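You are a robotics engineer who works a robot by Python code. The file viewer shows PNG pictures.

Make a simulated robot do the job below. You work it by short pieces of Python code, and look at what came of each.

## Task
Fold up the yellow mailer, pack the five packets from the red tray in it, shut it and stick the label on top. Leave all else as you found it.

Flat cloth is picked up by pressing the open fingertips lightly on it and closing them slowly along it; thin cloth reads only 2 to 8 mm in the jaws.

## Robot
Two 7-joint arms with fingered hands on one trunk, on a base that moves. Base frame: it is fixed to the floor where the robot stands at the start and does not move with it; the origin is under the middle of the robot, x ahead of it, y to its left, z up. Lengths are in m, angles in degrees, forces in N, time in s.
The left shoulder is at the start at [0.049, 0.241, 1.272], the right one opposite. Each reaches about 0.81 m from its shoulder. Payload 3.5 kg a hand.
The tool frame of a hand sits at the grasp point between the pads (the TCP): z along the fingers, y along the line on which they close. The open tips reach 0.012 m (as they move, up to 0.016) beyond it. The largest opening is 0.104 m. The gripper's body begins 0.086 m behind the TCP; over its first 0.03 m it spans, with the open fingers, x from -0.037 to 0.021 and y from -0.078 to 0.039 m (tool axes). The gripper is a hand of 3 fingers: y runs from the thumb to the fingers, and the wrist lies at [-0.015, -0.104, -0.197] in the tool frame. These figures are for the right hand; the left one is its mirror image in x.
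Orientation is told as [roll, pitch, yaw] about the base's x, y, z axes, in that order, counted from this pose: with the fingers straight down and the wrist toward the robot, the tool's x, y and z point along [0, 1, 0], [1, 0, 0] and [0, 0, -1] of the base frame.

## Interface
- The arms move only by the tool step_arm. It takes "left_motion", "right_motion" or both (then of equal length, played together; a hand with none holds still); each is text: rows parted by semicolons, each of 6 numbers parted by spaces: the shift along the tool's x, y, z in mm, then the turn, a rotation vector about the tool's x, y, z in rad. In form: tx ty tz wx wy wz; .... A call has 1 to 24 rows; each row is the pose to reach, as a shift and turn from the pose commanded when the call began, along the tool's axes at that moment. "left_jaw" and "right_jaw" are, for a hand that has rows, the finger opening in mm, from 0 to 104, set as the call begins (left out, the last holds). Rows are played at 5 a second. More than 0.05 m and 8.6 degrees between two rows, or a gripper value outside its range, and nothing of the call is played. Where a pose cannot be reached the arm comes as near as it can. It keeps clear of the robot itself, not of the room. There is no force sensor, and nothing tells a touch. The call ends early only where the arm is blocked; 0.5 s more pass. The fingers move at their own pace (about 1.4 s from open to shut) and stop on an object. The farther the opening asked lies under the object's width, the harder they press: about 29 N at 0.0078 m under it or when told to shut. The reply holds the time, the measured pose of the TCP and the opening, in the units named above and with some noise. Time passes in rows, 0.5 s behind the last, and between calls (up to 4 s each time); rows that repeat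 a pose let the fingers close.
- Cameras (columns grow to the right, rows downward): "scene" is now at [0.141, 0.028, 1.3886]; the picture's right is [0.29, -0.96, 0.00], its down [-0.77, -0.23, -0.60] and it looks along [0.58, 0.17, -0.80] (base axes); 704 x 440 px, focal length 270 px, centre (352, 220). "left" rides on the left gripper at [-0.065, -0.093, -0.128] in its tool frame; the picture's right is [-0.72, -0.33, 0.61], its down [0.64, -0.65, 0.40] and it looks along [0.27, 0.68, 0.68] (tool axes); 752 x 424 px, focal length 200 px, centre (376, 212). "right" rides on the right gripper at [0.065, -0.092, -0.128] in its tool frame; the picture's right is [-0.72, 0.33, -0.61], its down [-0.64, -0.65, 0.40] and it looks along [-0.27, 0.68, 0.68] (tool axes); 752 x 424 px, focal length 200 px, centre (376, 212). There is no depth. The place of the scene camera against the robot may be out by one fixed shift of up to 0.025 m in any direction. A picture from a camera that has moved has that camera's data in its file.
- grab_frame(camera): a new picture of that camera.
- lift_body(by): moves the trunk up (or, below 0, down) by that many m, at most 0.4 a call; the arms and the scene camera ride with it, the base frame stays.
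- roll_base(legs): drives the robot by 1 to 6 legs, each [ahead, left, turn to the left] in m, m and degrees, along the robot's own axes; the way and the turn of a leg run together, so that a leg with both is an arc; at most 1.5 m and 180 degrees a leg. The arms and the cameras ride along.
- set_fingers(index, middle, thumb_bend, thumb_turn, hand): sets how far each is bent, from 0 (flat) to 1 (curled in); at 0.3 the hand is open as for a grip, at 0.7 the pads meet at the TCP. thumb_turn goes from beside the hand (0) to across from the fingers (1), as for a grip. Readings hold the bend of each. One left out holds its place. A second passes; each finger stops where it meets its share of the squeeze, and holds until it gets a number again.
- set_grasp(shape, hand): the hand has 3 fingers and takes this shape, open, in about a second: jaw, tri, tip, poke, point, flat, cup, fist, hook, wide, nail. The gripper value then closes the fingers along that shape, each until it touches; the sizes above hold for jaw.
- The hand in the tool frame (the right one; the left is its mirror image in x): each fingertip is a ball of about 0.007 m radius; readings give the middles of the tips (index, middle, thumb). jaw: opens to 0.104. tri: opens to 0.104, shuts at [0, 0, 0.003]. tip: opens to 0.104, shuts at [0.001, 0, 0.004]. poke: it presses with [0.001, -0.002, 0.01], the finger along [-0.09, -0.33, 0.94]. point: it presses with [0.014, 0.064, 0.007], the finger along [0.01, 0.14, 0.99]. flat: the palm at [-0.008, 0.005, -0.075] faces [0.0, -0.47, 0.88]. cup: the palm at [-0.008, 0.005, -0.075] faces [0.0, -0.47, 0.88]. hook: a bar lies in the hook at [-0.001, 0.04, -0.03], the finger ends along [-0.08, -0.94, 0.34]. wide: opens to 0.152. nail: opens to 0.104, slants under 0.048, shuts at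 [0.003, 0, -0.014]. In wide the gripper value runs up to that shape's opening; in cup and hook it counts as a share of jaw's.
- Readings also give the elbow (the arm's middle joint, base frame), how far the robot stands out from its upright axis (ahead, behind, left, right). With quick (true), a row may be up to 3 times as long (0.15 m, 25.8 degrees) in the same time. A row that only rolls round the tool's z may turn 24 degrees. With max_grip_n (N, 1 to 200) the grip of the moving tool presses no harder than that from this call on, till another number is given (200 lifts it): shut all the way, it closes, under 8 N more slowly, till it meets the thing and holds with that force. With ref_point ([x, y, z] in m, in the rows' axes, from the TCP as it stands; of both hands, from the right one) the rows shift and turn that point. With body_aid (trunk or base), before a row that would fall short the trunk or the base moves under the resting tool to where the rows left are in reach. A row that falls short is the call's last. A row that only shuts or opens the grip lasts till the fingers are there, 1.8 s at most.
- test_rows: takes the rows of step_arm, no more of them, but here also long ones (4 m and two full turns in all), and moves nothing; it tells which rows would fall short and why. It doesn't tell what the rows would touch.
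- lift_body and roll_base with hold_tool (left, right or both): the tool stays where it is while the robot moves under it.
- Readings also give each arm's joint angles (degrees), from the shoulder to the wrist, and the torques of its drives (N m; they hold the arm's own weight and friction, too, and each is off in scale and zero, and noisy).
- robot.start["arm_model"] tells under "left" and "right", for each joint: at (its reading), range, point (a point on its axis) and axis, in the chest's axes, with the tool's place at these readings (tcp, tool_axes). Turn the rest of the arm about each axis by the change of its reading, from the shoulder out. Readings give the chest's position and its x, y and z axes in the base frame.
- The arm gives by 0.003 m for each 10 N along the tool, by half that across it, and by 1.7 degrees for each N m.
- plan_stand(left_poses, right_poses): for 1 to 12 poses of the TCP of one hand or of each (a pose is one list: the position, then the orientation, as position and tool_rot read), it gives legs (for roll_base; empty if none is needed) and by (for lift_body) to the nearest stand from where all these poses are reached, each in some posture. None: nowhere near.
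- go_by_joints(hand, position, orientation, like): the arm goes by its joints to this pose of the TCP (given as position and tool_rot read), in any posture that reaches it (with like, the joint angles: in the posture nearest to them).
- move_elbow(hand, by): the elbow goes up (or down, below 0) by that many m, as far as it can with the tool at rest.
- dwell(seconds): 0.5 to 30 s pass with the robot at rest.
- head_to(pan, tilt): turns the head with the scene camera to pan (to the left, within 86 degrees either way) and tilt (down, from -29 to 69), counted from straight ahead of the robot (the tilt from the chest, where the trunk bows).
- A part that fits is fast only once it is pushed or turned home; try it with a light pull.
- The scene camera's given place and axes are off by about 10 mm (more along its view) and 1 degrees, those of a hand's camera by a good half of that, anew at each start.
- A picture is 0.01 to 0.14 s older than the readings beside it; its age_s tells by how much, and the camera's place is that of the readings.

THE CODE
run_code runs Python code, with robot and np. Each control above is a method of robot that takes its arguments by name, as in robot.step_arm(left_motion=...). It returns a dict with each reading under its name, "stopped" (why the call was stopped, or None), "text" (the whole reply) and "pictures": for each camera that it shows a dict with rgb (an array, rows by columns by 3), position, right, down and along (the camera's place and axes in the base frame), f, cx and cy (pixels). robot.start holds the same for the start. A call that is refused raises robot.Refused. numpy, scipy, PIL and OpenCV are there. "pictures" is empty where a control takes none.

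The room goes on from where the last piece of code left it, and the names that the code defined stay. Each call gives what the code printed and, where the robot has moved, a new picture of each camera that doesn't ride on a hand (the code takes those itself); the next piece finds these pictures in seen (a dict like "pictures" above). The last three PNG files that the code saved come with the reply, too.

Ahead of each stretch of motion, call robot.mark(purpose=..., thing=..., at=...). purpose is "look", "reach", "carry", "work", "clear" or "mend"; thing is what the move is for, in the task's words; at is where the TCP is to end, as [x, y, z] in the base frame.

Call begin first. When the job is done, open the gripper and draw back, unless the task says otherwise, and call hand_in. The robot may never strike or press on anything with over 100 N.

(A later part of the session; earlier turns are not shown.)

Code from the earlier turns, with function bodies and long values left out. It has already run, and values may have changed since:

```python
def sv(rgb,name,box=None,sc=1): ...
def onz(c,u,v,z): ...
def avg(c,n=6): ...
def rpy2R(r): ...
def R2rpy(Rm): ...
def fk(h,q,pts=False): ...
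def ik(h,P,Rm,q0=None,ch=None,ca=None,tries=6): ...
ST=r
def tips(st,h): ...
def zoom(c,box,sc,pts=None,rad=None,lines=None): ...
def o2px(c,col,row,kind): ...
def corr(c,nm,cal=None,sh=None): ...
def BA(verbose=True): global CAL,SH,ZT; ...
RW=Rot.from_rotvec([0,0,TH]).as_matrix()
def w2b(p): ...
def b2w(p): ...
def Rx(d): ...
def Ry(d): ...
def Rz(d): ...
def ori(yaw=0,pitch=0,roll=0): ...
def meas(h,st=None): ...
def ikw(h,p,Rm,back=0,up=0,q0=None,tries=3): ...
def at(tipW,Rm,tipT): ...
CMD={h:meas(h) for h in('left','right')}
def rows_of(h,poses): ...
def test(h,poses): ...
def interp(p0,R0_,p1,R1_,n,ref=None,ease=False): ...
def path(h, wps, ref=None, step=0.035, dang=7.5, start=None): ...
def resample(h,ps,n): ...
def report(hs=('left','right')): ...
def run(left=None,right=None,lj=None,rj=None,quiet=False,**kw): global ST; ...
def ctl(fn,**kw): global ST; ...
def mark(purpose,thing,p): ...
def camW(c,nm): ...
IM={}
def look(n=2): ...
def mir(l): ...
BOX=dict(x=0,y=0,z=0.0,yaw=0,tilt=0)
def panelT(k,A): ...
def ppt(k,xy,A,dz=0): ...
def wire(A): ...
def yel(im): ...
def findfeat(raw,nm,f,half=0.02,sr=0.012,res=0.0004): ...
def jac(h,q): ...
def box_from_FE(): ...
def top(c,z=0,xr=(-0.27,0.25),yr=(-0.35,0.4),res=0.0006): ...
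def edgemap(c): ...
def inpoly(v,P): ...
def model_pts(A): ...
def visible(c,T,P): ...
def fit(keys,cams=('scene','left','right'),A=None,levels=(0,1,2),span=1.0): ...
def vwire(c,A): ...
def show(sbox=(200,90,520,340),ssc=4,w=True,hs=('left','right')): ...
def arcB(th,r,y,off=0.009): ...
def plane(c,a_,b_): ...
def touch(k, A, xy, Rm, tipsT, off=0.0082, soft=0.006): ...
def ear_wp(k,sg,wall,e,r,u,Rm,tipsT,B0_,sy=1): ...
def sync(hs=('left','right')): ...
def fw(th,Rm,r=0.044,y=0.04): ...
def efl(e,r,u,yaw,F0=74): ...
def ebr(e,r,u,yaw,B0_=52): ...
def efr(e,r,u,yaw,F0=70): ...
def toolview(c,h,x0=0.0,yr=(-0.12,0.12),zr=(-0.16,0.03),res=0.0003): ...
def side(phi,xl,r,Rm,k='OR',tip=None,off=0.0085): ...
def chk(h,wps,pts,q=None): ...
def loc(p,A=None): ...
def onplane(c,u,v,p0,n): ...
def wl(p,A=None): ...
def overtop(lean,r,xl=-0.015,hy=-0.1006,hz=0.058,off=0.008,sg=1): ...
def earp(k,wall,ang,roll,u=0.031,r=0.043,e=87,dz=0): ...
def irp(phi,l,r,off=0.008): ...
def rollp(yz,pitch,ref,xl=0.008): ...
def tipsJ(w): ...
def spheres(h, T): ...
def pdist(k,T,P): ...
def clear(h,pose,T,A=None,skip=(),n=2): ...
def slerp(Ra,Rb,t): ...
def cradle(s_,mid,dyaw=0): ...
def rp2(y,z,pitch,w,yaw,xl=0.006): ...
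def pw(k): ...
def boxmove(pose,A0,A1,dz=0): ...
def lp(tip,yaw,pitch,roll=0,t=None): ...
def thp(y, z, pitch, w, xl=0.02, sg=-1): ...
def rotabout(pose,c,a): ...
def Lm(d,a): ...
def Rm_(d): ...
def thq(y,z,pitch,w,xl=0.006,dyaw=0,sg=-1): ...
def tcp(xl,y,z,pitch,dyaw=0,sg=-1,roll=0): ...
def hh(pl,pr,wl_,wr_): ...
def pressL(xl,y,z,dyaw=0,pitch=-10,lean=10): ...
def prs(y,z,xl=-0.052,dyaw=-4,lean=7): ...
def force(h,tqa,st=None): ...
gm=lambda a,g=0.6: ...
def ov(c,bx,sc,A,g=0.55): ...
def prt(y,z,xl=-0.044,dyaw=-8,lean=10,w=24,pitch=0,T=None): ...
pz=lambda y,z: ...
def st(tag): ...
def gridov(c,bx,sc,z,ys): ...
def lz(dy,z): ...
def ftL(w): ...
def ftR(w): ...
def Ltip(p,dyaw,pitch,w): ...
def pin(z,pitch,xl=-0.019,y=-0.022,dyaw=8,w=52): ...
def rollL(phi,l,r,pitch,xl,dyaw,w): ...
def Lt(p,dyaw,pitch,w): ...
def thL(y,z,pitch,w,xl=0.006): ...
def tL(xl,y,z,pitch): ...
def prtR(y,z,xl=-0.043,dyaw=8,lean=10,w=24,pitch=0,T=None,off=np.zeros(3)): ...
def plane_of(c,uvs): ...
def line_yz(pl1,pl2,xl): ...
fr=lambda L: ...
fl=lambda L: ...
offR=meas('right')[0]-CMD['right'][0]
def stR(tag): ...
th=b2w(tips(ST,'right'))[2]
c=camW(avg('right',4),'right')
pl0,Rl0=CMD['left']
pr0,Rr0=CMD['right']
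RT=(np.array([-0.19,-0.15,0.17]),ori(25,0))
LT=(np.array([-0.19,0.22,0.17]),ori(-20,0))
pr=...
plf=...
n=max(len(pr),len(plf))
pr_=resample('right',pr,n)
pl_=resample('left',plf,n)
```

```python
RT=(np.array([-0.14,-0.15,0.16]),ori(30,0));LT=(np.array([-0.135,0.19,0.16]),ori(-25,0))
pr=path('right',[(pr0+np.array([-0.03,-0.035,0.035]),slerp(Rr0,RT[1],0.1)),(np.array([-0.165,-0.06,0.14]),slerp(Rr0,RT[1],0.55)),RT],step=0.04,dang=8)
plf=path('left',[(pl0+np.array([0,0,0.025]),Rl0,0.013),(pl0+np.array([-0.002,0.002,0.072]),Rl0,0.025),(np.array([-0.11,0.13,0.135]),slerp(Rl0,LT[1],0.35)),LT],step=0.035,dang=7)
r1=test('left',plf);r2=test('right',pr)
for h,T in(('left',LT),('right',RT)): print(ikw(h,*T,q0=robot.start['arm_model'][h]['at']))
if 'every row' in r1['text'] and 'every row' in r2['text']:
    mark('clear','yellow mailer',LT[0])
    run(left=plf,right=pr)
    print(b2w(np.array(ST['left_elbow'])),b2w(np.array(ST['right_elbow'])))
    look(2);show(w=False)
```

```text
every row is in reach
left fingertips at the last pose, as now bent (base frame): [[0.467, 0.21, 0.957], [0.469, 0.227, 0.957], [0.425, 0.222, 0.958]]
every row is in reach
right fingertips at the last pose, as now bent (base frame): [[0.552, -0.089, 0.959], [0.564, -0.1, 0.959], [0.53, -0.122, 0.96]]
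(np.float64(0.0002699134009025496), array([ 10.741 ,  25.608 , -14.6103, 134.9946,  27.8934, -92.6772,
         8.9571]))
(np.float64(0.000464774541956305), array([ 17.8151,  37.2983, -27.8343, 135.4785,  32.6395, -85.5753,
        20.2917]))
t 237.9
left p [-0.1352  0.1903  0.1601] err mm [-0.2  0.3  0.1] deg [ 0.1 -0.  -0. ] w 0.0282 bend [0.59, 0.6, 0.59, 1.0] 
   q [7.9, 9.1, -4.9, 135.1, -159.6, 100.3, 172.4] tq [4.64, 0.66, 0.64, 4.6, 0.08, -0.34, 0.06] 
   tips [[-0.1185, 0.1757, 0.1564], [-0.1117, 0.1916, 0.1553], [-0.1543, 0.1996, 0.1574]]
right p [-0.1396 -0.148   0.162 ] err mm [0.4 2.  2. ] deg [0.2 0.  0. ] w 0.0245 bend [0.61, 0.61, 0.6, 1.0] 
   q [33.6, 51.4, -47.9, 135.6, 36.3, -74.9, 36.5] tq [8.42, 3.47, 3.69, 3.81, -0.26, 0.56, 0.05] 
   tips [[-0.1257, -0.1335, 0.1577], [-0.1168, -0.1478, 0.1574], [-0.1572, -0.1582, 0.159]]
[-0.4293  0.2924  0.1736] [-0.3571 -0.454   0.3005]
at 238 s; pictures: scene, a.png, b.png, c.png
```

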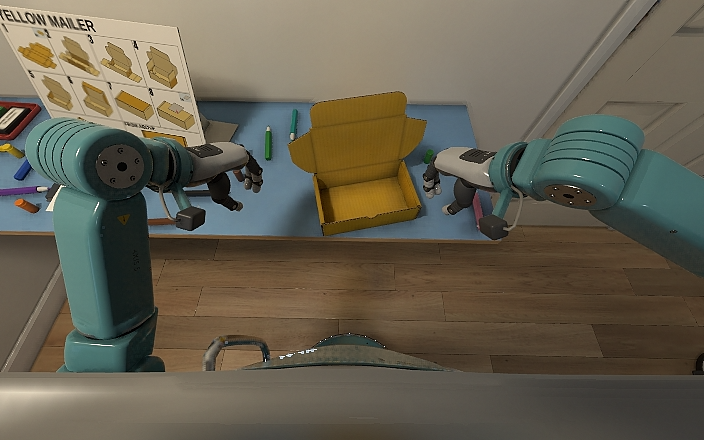

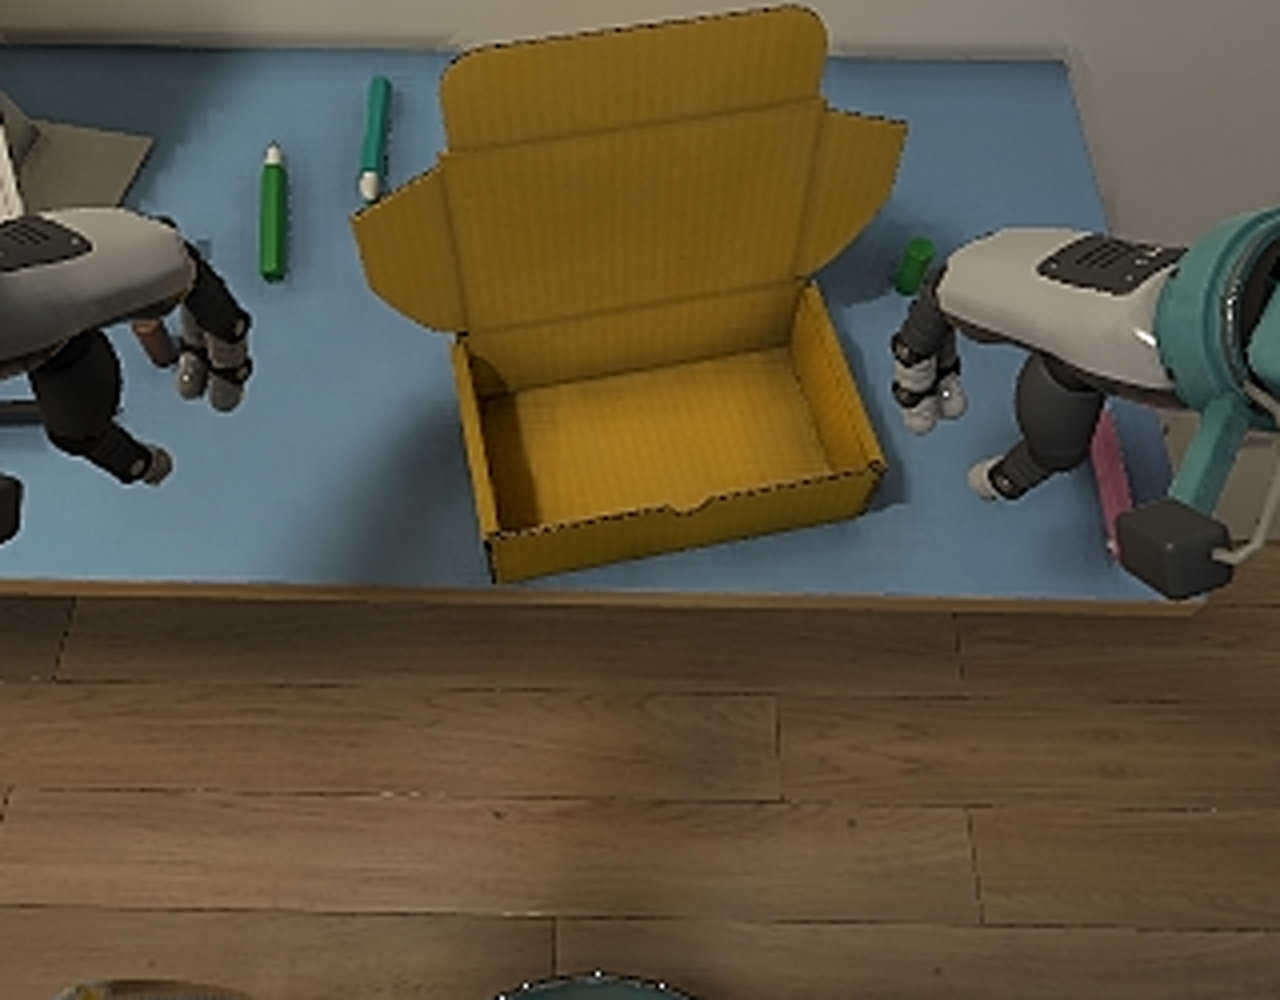

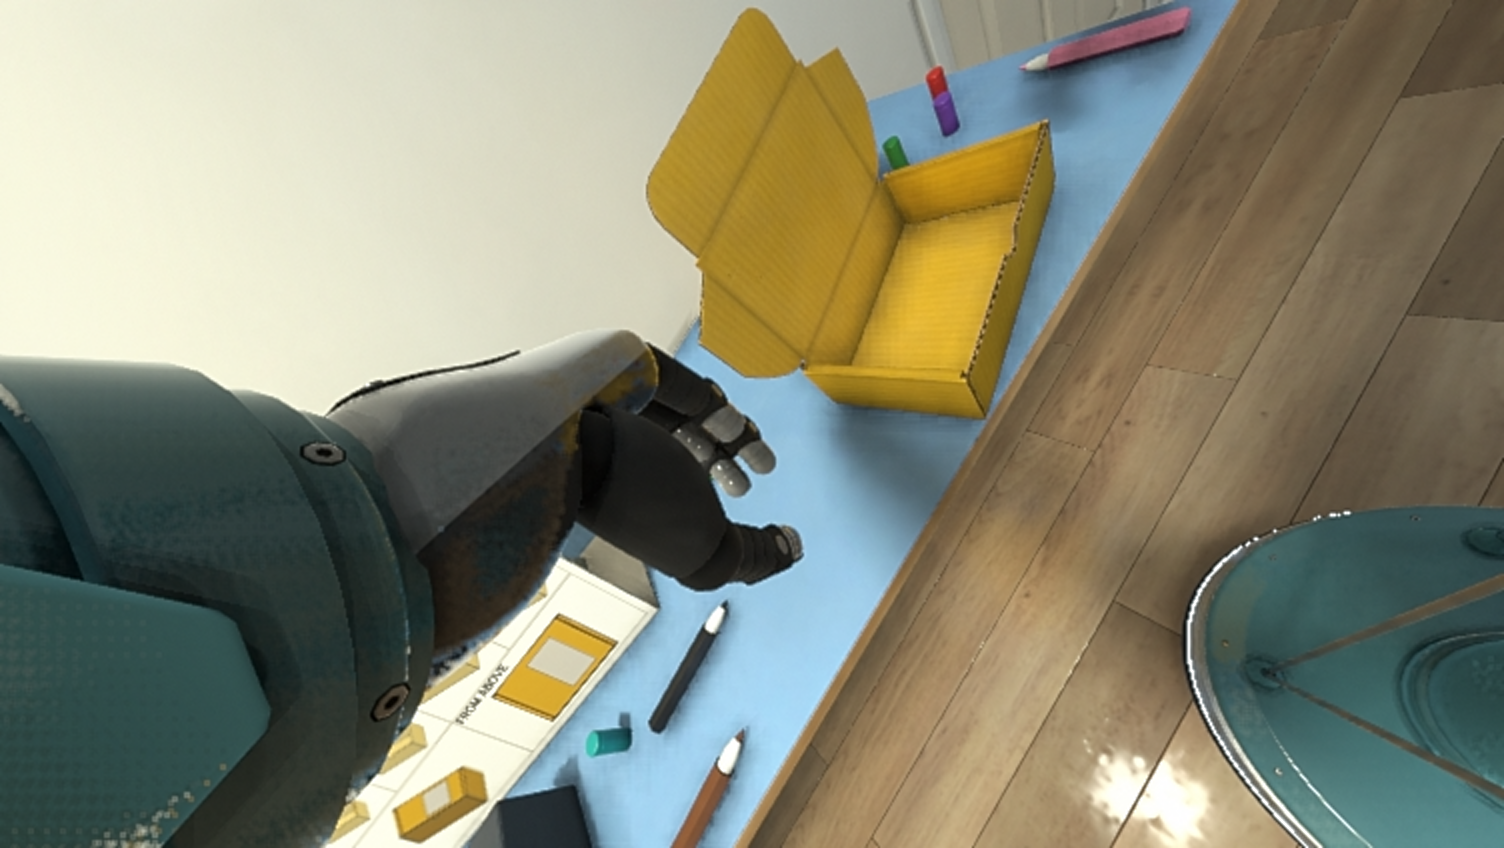

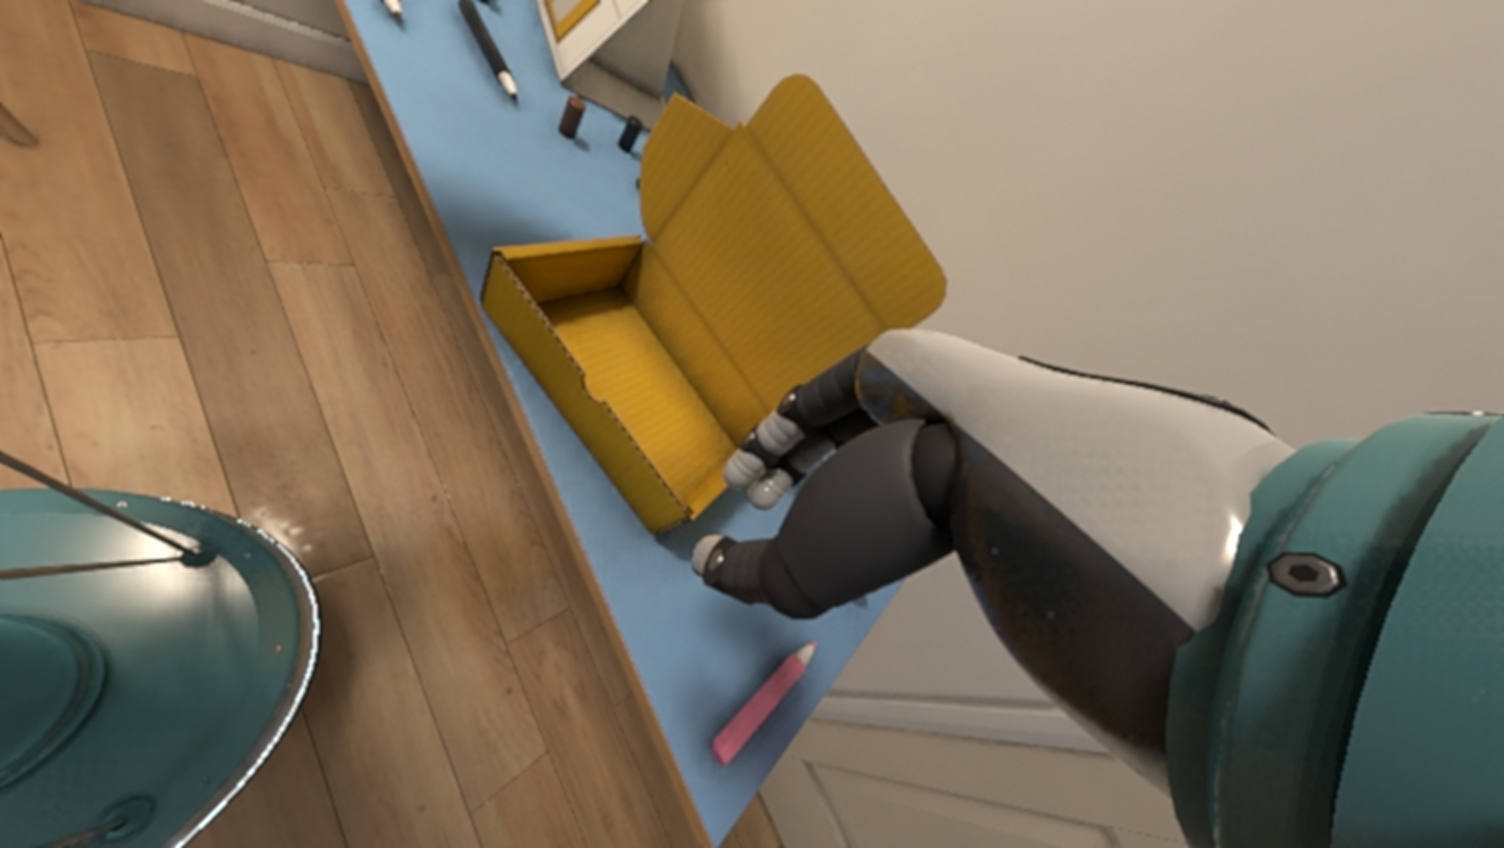

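```python
fit(['x','y','yaw','B','F','lid','DL','DR'],span=0.6)
SAVE1={k:dict(v) for k,v in IM.items()}
sv(gm(zoom(IM['right'],(230,100,380,200),8),0.6),'c.png')
robot.mark(purpose='look',thing='red tray with the packets',at=[round(float(x),3) for x in ST['left_position']])
ctl('head_to',pan=58,tilt=45)
S=camW(avg('scene',4),'scene');SAVE2=S
sv(zoom(S,(0,0,704,440),2),'a.png')
print(S['position'],ST['robot x, y, heading'],ST['stands out'])
```

```text
{'x': -0.0505, 'y': -0.0252, 'z': 0.0, 'yaw': 12.29, 'tilt': 0.0, 'B': 85.15, 'lid': -0.75, 'DL': 11.75, 'DR': -0.45, 'EBL': 90.0, 'EBR': 90.0, 'F': 87.45, 'EFL': 90.0, 'EFR': 90.0, 'OR': 90.0, 'SR': 90.0, 'IR': 90.0, 'OL': 90.0, 'SL': 90.0, 'IL': 90.0}
[-0.4193  0.1093  0.5884] [0.1303, -0.0736, 18.0] [0.45, 0.24, 0.339, 0.536]
at 240 s; pictures: scene, c.png, a.png
```

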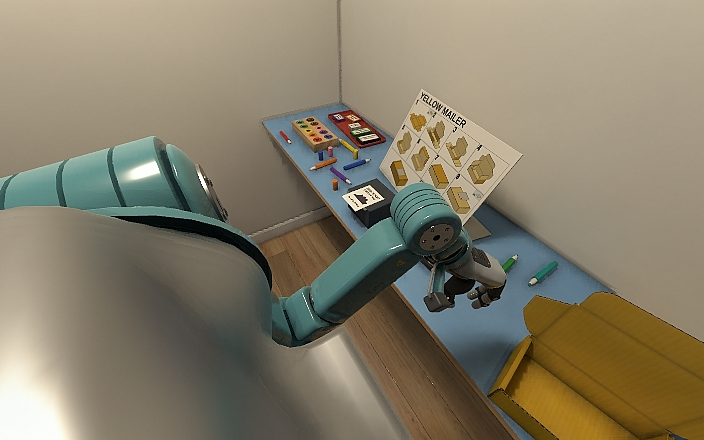

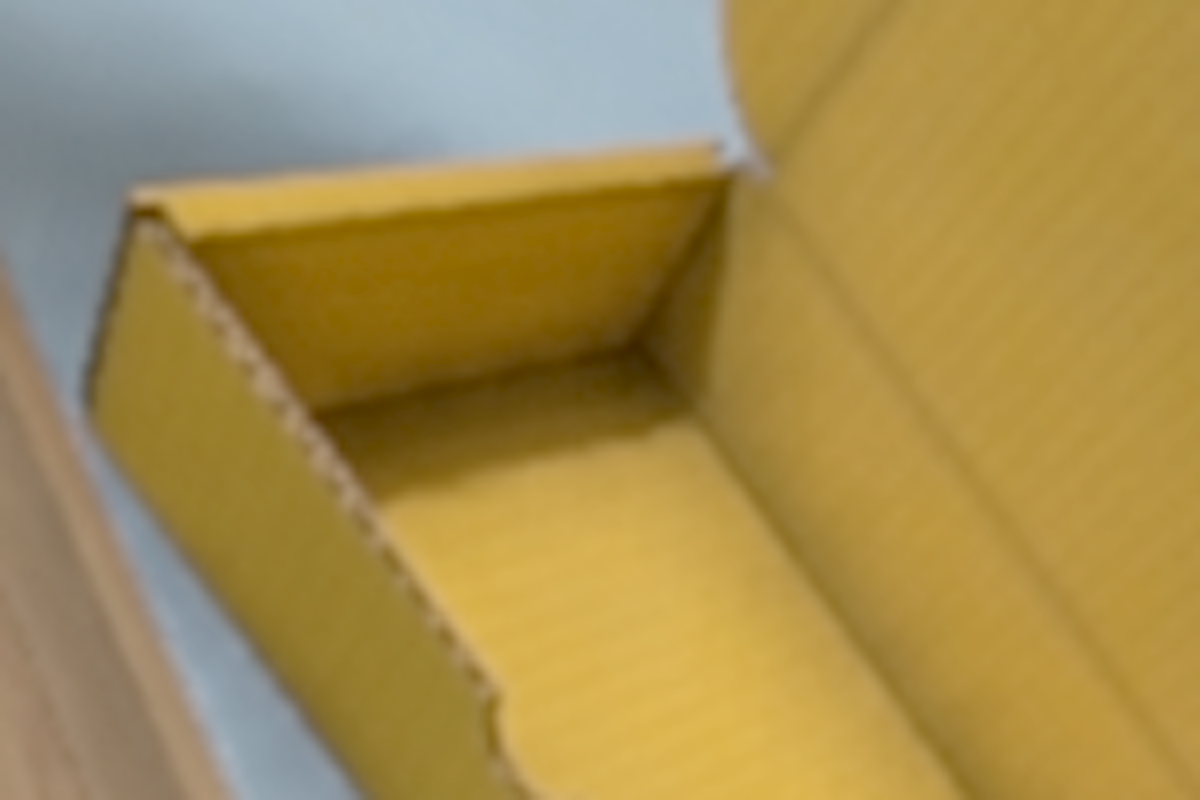

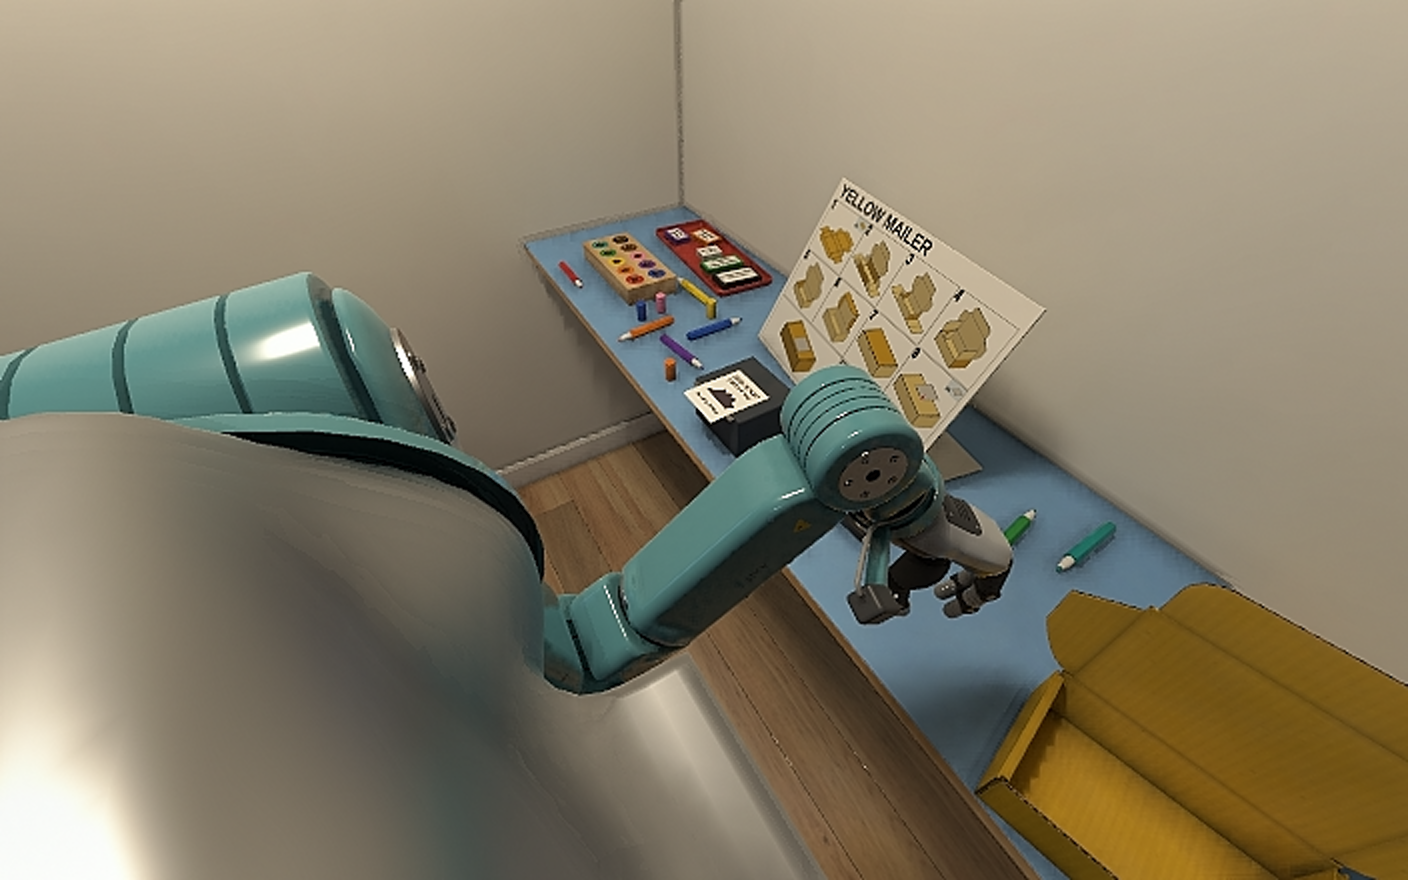

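```python
sv(zoom(S,(250,90,410,220),9),'a.png')
for nm,(u,v) in dict(deskFL=(523,241),deskBL=(684,207),tray1=(655,231),tray2=(704,219),tray3=(773,282),tray4=(718,297),blk1=(630,305),blk2=(679,291),sheetL=(758,340),back=(1110,495),front=(900,705)).items():
    print(nm,onz(S,u/2,v/2,0).round(3))
for (u,v) in [(520,487),(665,432)]: print('floor/wall',onz(S,u/2,v/2,-0.802).round(3))
```

```text
deskFL [-0.116  1.404  0.   ]
deskBL [0.322 1.382 0.   ]
tray1 [0.184 1.291 0.   ]
tray2 [0.327 1.29  0.   ]
tray3 [0.283 0.937 0.   ]
tray4 [0.146 0.946 0.   ]
blk1 [-0.025  1.012  0.   ]
blk2 [0.089 1.008 0.   ]
sheetL [0.126 0.776 0.   ]
back [0.329 0.212 0.   ]
front [-0.135  0.169  0.   ]
floor/wall [-0.31   1.408 -0.802]
floor/wall [ 0.229  1.386 -0.802]
at 240 s; pictures: a.png
```

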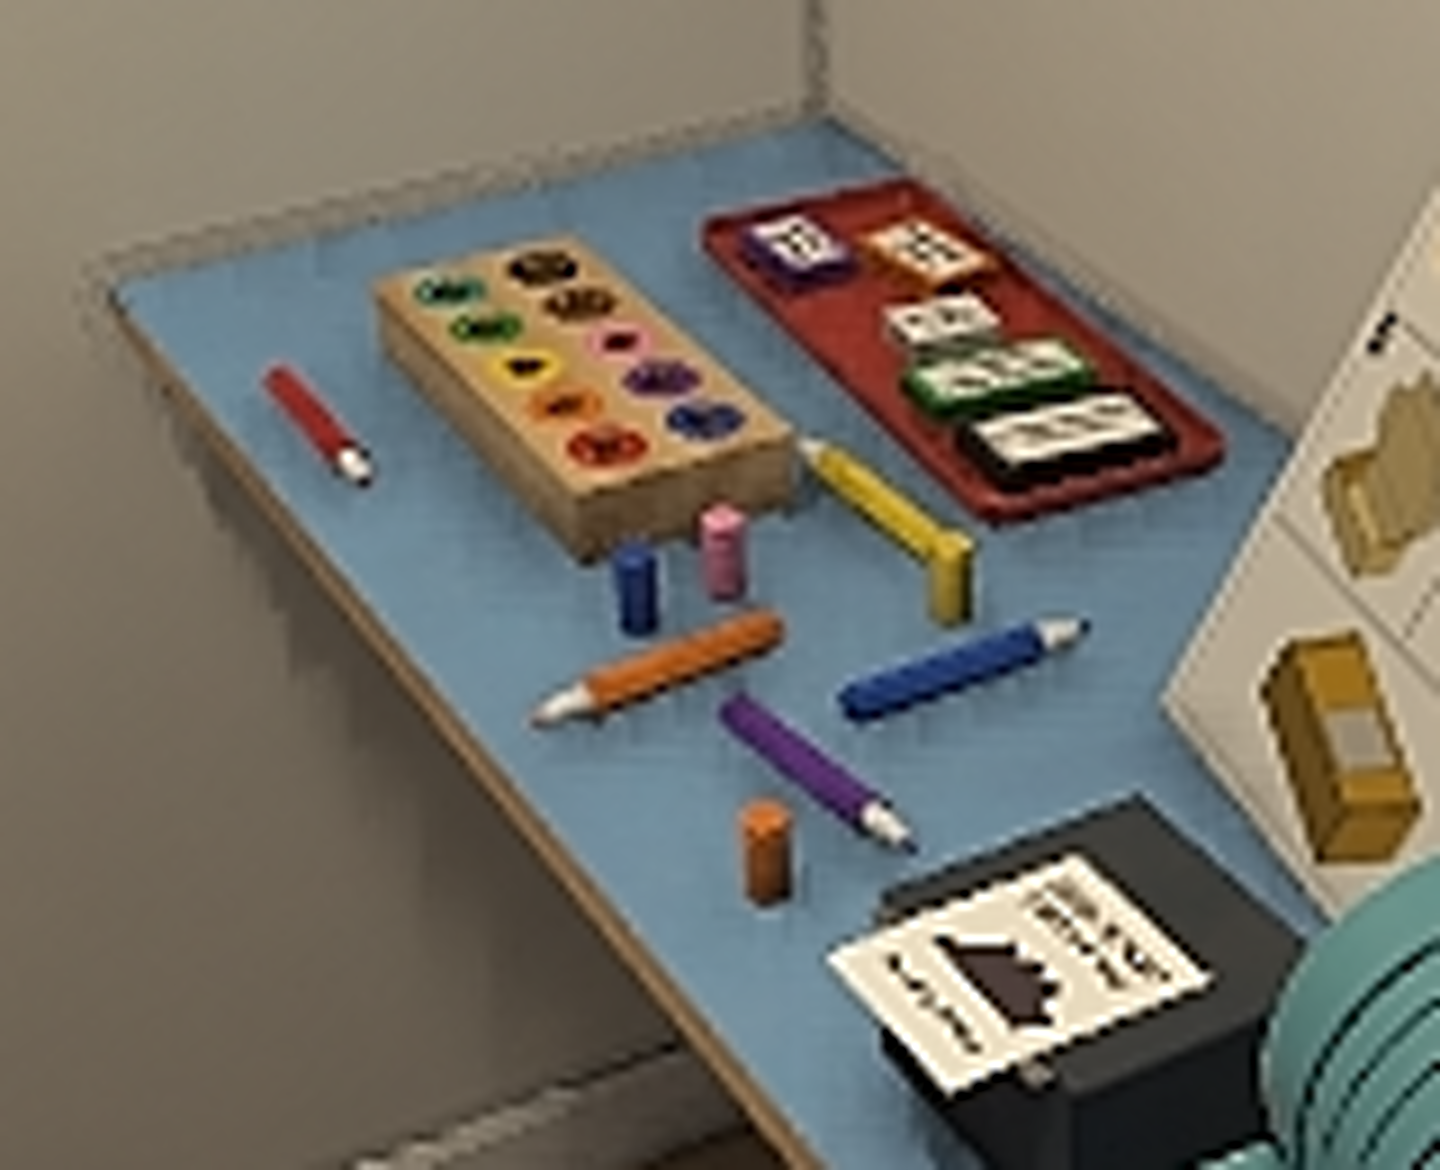

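```python
sv(zoom(c,(250,40,450,240),5),'a.png')
for (u,v) in [(597,247),(665,326),(720,300),(785,395),(640,130)]: print(onz(c,u/2,v/2,-0.802).round(2))
def fkW(h,q,dx=np.zeros(3)):
    p,Rm=fk(h,np.array(q,float));ca=np.array(ST['chest axes']).T
    return b2w(np.array(ST['chest position'])+ca@p)+dx,RW.T@ca@Rm
q0=np.array(ST['left_joint angles']);q1=np.array([10.7,25.6,-14.6,135,28,-92.7,9])
for s in np.linspace(0,1,11):
    p,Rm=fkW('left',q0+(q1-q0)*s);print(round(s,1),p.round(3),(p+Rm@np.array([-0.065,-0.092,-0.13])).round(3))
```

```text
[-0.72  0.9  -0.8 ]
[-0.43  1.01 -0.8 ]
[-0.48  1.37 -0.8 ]
[ 0.01  1.5  -0.8 ]
[-1.2   1.39 -0.8 ]
0.0 [-0.135  0.19   0.161] [-0.246  0.17   0.291]
0.1 [-0.108  0.122  0.214] [-0.252  0.17   0.294]
0.2 [-0.102  0.072  0.292] [-0.248  0.162  0.302]
0.3 [-0.104  0.059  0.379] [-0.238  0.15   0.321]
0.4 [-0.098  0.086  0.452] [-0.224  0.142  0.349]
0.5 [-0.073  0.139  0.485] [-0.205  0.144  0.375]
0.6 [-0.036  0.192  0.468] [-0.182  0.154  0.385]
0.7 [-0.005  0.222  0.402] [-0.163  0.161  0.372]
0.8 [-0.006  0.222  0.31 ] [-0.164  0.161  0.34 ]
0.9 [-0.052  0.204  0.221] [-0.194  0.16   0.307]
1.0 [-0.136  0.19   0.159] [-0.246  0.17   0.289]
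at 240 s; pictures: a.png
```

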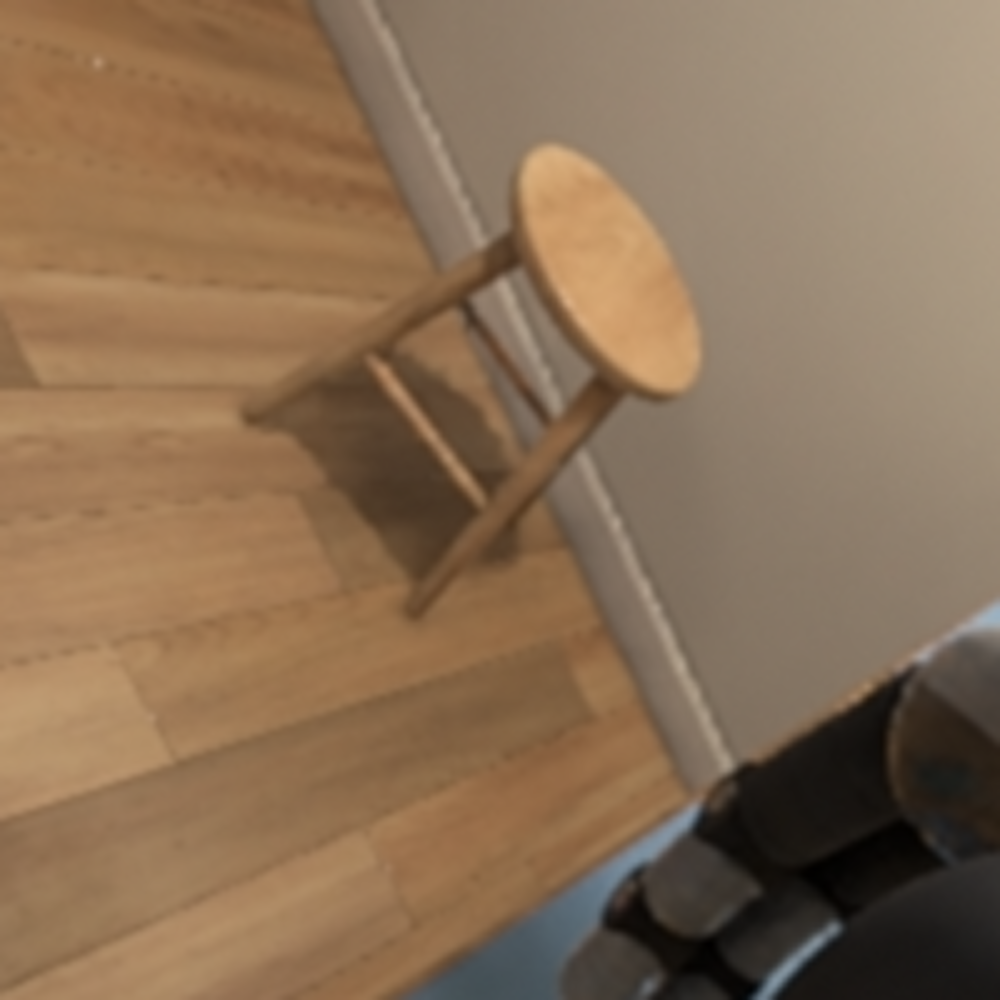

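```python
for nm,(u,v) in dict(black=(1065,425),green=(1000,372),white=(940,318),orange=(925,245),purple=(797,240)).items():
    print(nm,onz(S,250+u/9,90+v/9,0.018).round(3))
print('sheet top-left',[onz(S,843/2,177/2,z).round(3) for z in(0.275,)])
print('chest',b2w(np.array(ST['chest position'])),np.round(RW.T@np.array(ST['chest axes']).T,3), 'base',b2w(np.array([*ST['robot x, y, heading'][:2],0])))
def baseW():
    x,y,hd=ST['robot x, y, heading'];return b2w(np.array([x,y,0.8]))[:2],hd-np.degrees(np.arctan2(RW[1,0],RW[0,0]))
def chest_at(bx,by,hd,dz=0):
    b0,h0=baseW();ch=b2w(np.array(ST['chest position']));ca=RW.T@np.array(ST['chest axes']).T
    D=Rz(hd-h0);ch=np.r_[bx,by,dz]+D@(ch-np.r_[b0,0]);return ch,D@ca
def ikS(h,p,Rm,stand,q0=None,tries=2):
    ch,ca=chest_at(*stand);e,q=ik(h,p,Rm,q0=q0 if q0 is not None else [40,20,-30,70,20,-70,20],ch=ch,ca=ca,tries=tries)
    pts=[ch+ca@x for x in fk(h,q,True)[2]];return e,q,pts
for stand in [(-0.35,0.70,15,0),(-0.35,0.70,25,0),(-0.35,0.70,15,-0.08),(-0.33,0.70,20,-0.08),(-0.33,0.70,10,-0.08)]:
    print(stand)
    for h,p,yaw,pit in [('right',(0.21,0.98,0.014),5,0),('right',(0.21,0.98,0.014),95,0),('right',(0.21,1.05,0.014),5,0),('left',(0.21,1.11,0.014),5,0),('left',(0.2,1.22,0.014),5,0),('left',(0.27,1.2,0.014),5,0),('left',(0.27,1.2,0.014),-85,0),('left',(0.27,1.2,0.014),95,0)]:
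        e,q,pts=ikS(h,np.array(p),ori(yaw,pit),stand);print('  ',h,p,yaw,round(e,1),q.round(0),pts[3].round(2))
```

```text
black [0.214 0.977 0.018]
green [0.217 1.038 0.018]
white [0.222 1.101 0.018]
orange [0.261 1.177 0.018]
purple [0.205 1.217 0.018]
sheet top-left [array([0.255, 0.761, 0.275])]
chest [-0.4935  0.0071  0.4714] [[ 0.997 -0.007  0.08 ]
 [ 0.007  1.     0.001]
 [-0.08   0.     0.997]] base [-0.525   0.0058 -0.802 ]
(-0.35, 0.7, 15, 0)
   right (0.21, 0.98, 0.014) 5 50.8 [ 63. -21. -90.  25.  24. -47.  82.] [-0.05  0.67  0.33]
   right (0.21, 0.98, 0.014) 95 65.0 [ 65. -19. -67.  11.  89. -37. -70.] [-0.03  0.66  0.34]
   right (0.21, 1.05, 0.014) 5 97.2 [ 63. -21. -90.  29.  21. -44.  87.] [-0.05  0.67  0.33]
   left (0.21, 1.11, 0.014) 5 0.0 [ 49.  15. -28.  44.  32. -45.  -3.] [-0.16  1.07  0.28]
   left (0.2, 1.22, 0.014) 5 9.2 [ 62.  17. -19.  11.  50. -35. -38.] [-0.13  1.09  0.34]
   left (0.27, 1.2, 0.014) 5 48.1 [ 63.  12. -23.  11.  45. -28. -28.] [-0.12  1.06  0.34]
   left (0.27, 1.2, 0.014) -85 132.9 [  70.   18.  -68.   11.  106.  -58. -120.] [-0.11  1.08  0.36]
   left (0.27, 1.2, 0.014) 95 82.0 [ 65.   1. -15.  11. -26. -56.  98.] [-0.1   1.02  0.34]
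(-0.35, 0.7, 25, 0)
   right (0.21, 0.98, 0.014) 5 18.1 [ 65. -21. -89.  12.  30. -48.  80.] [-0.04  0.73  0.34]
   right (0.21, 0.98, 0.014) 95 35.3 [ 65. -10. -57.  11.  84. -42. -70.] [0.   0.68 0.34]
   right (0.21, 1.05, 0.014) 5 61.6 [ 65. -21. -90.  17.  27. -46.  86.] [-0.04  0.73  0.34]
   left (0.21, 1.11, 0.014) 5 12.0 [ 64.  -3. -31.  11.  38. -31. -18.] [-0.15  1.03  0.34]
   left (0.2, 1.22, 0.014) 5 38.7 [ 64.   7. -34.  11.  54. -30. -33.] [-0.17  1.07  0.34]
   left (0.27, 1.2, 0.014) 5 80.2 [ 64.   1. -24.  11.  38. -24. -26.] [-0.15  1.05  0.34]
   left (0.27, 1.2, 0.014) -85 160.6 [  70.    6.  -56.   11.   89.  -55. -119.] [-0.15  1.07  0.36]
   left (0.27, 1.2, 0.014) 95 112.9 [ 65.  -9.   4.  11. -48. -50.  96.] [-0.14  1.01  0.35]
(-0.35, 0.7, 15, -0.08)
   right (0.21, 0.98, 0.014) 5 30.1 [ 72. -21. -90.  31.  34. -58.  78.] [-0.03  0.68  0.29]
   right (0.21, 0.98, 0.014) 95 42.8 [ 74. -19. -77.  11. 100. -46. -65.] [-0.02  0.67  0.3 ]
   right (0.21, 1.05, 0.014) 5 76.6 [ 71. -21. -90.  34.  30. -52.  83.] [-0.03  0.68  0.28]
   left (0.21, 1.11, 0.014) 5 0.0 [ 49.  20. -27.  62.  31. -60.   3.] [-0.17  1.09  0.2 ]
   left (0.2, 1.22, 0.014) 5 0.0 [ 56.  24. -20.  40.  42. -54. -19.] [-0.16  1.12  0.24]
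   left (0.27, 1.2, 0.014) 5 23.7 [ 71.  13. -25.  11.  44. -39. -26.] [-0.1   1.07  0.3 ]
   left (0.27, 1.2, 0.014) -85 115.1 [  77.   19.  -71.   11.  107.  -67. -116.] [-0.11  1.09  0.31]
   left (0.27, 1.2, 0.014) 95 60.4 [ 72.  -1.   8.  11. -45. -63.  91.] [-0.08  1.02  0.3 ]
(-0.33, 0.7, 20, -0.08)
   right (0.21, 0.98, 0.014) 5 5.7 [ 73. -21. -90.  28.  35. -63.  79.] [-0.01  0.7   0.29]
   right (0.21, 0.98, 0.014) 95 17.6 [ 74. -16. -71.  11.  95. -50. -63.] [0.01 0.68 0.3 ]
   right (0.21, 1.05, 0.014) 5 51.7 [ 72. -21. -90.  31.  32. -57.  84.] [-0.01  0.7   0.29]
   left (0.21, 1.11, 0.014) 5 0.0 [ 50.  16. -30.  61.  30. -60.   2.] [-0.17  1.09  0.2 ]
   left (0.2, 1.22, 0.014) 5 0.0 [ 58.  19. -22.  39.  41. -54. -21.] [-0.16  1.11  0.24]
   left (0.27, 1.2, 0.014) 5 25.4 [ 72.   8. -25.  11.  42. -38. -26.] [-0.1   1.07  0.3 ]
   left (0.27, 1.2, 0.014) -85 116.6 [  76.   13.  -55.   11.   90.  -68. -116.] [-0.11  1.09  0.31]
   left (0.27, 1.2, 0.014) 95 61.7 [ 72.  -6.   5.  11. -45. -63.  91.] [-0.08  1.02  0.3 ]
(-0.33, 0.7, 10, -0.08)
   right (0.21, 0.98, 0.014) 5 43.0 [ 70. -21. -90.  39.  30. -59.  81.] [-0.02  0.65  0.28]
   right (0.21, 0.98, 0.014) 95 47.4 [ 74. -21. -90.  18. 109. -42. -61.] [-0.01  0.65  0.3 ]
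   right (0.21, 1.05, 0.014) 5 91.0 [ 69. -21. -90.  42.  27. -53.  85.] [-0.02  0.65  0.27]
   left (0.21, 1.11, 0.014) 5 0.0 [ 39.  30. -23.  77.  32. -64.   9.] [-0.17  1.11  0.18]
   left (0.2, 1.22, 0.014) 5 0.0 [ 43.  34. -16.  60.  43. -59. -11.] [-0.17  1.14  0.21]
   left (0.27, 1.2, 0.014) 5 0.0 [ 63.  22. -18.  26.  40. -49. -22.] [-0.09  1.09  0.27]
   left (0.27, 1.2, 0.014) -85 91.0 [  76.   25.  -61.   11.  100.  -73. -117.] [-0.07  1.1   0.31]
   left (0.27, 1.2, 0.014) 95 32.4 [ 72.   5.  -7.  11. -29. -69.  91.] [-0.04  1.02  0.3 ]
at 240 s; pictures: none, as the robot has not moved
```

```python
mark('reach','packets in the red tray',(0.214,0.977,0.02))
b0,h0=baseW();print(b0,h0)
ctl('roll_base',legs=[[0.03,0.40,12]]);sync()
b1,h1=baseW();print(b1,h1,'disp in start axes',(Rz(-h0)@np.r_[b1-b0,0]).round(3),'arc would be',(Rz(6)@np.array([0.03,0.40,0])).round(3),ST['t'])
print(ST['text'][:300])
```

```text
[-0.525   0.0058] 0.6000000000000014
[-0.5366  0.4145] 12.200000000000003 disp in start axes [-0.007  0.409  0.   ] arc would be [-0.012  0.401  0.   ] 242.4
t: 242.4
left_position: [0.2447, 0.6638, 0.9634]
left_tool_rot: [0.0, 0.0, 4.2]
left_gripper_width: 0.0282
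left_shape: jaw
left_bend: [0.59, 0.6, 0.59, 1.0]
left_fingertips: [[-0.0061, 0.0213, 0.0037], [0.0111, 0.0207, 0.0048], [0.0004, -0.0213, 0.0027]]
left_joint angles: [8.0, 9.1, -4.9, 135.0, -1
at 242 s; pictures: scene
```

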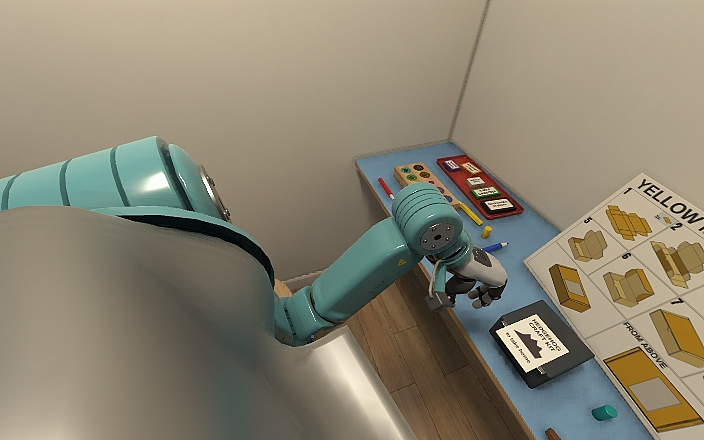

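```python
look(3);SAVE3={k:dict(v) for k,v in IM.items()}
sv(zoom(IM['scene'],(470,160,704,440),5),'a.png')
sv(zoom(IM['left'],(0,0,752,424),2),'b.png');sv(zoom(IM['right'],(0,0,752,424),2),'c.png')
```

```text
at 242 s; pictures: a.png, b.png, c.png
```

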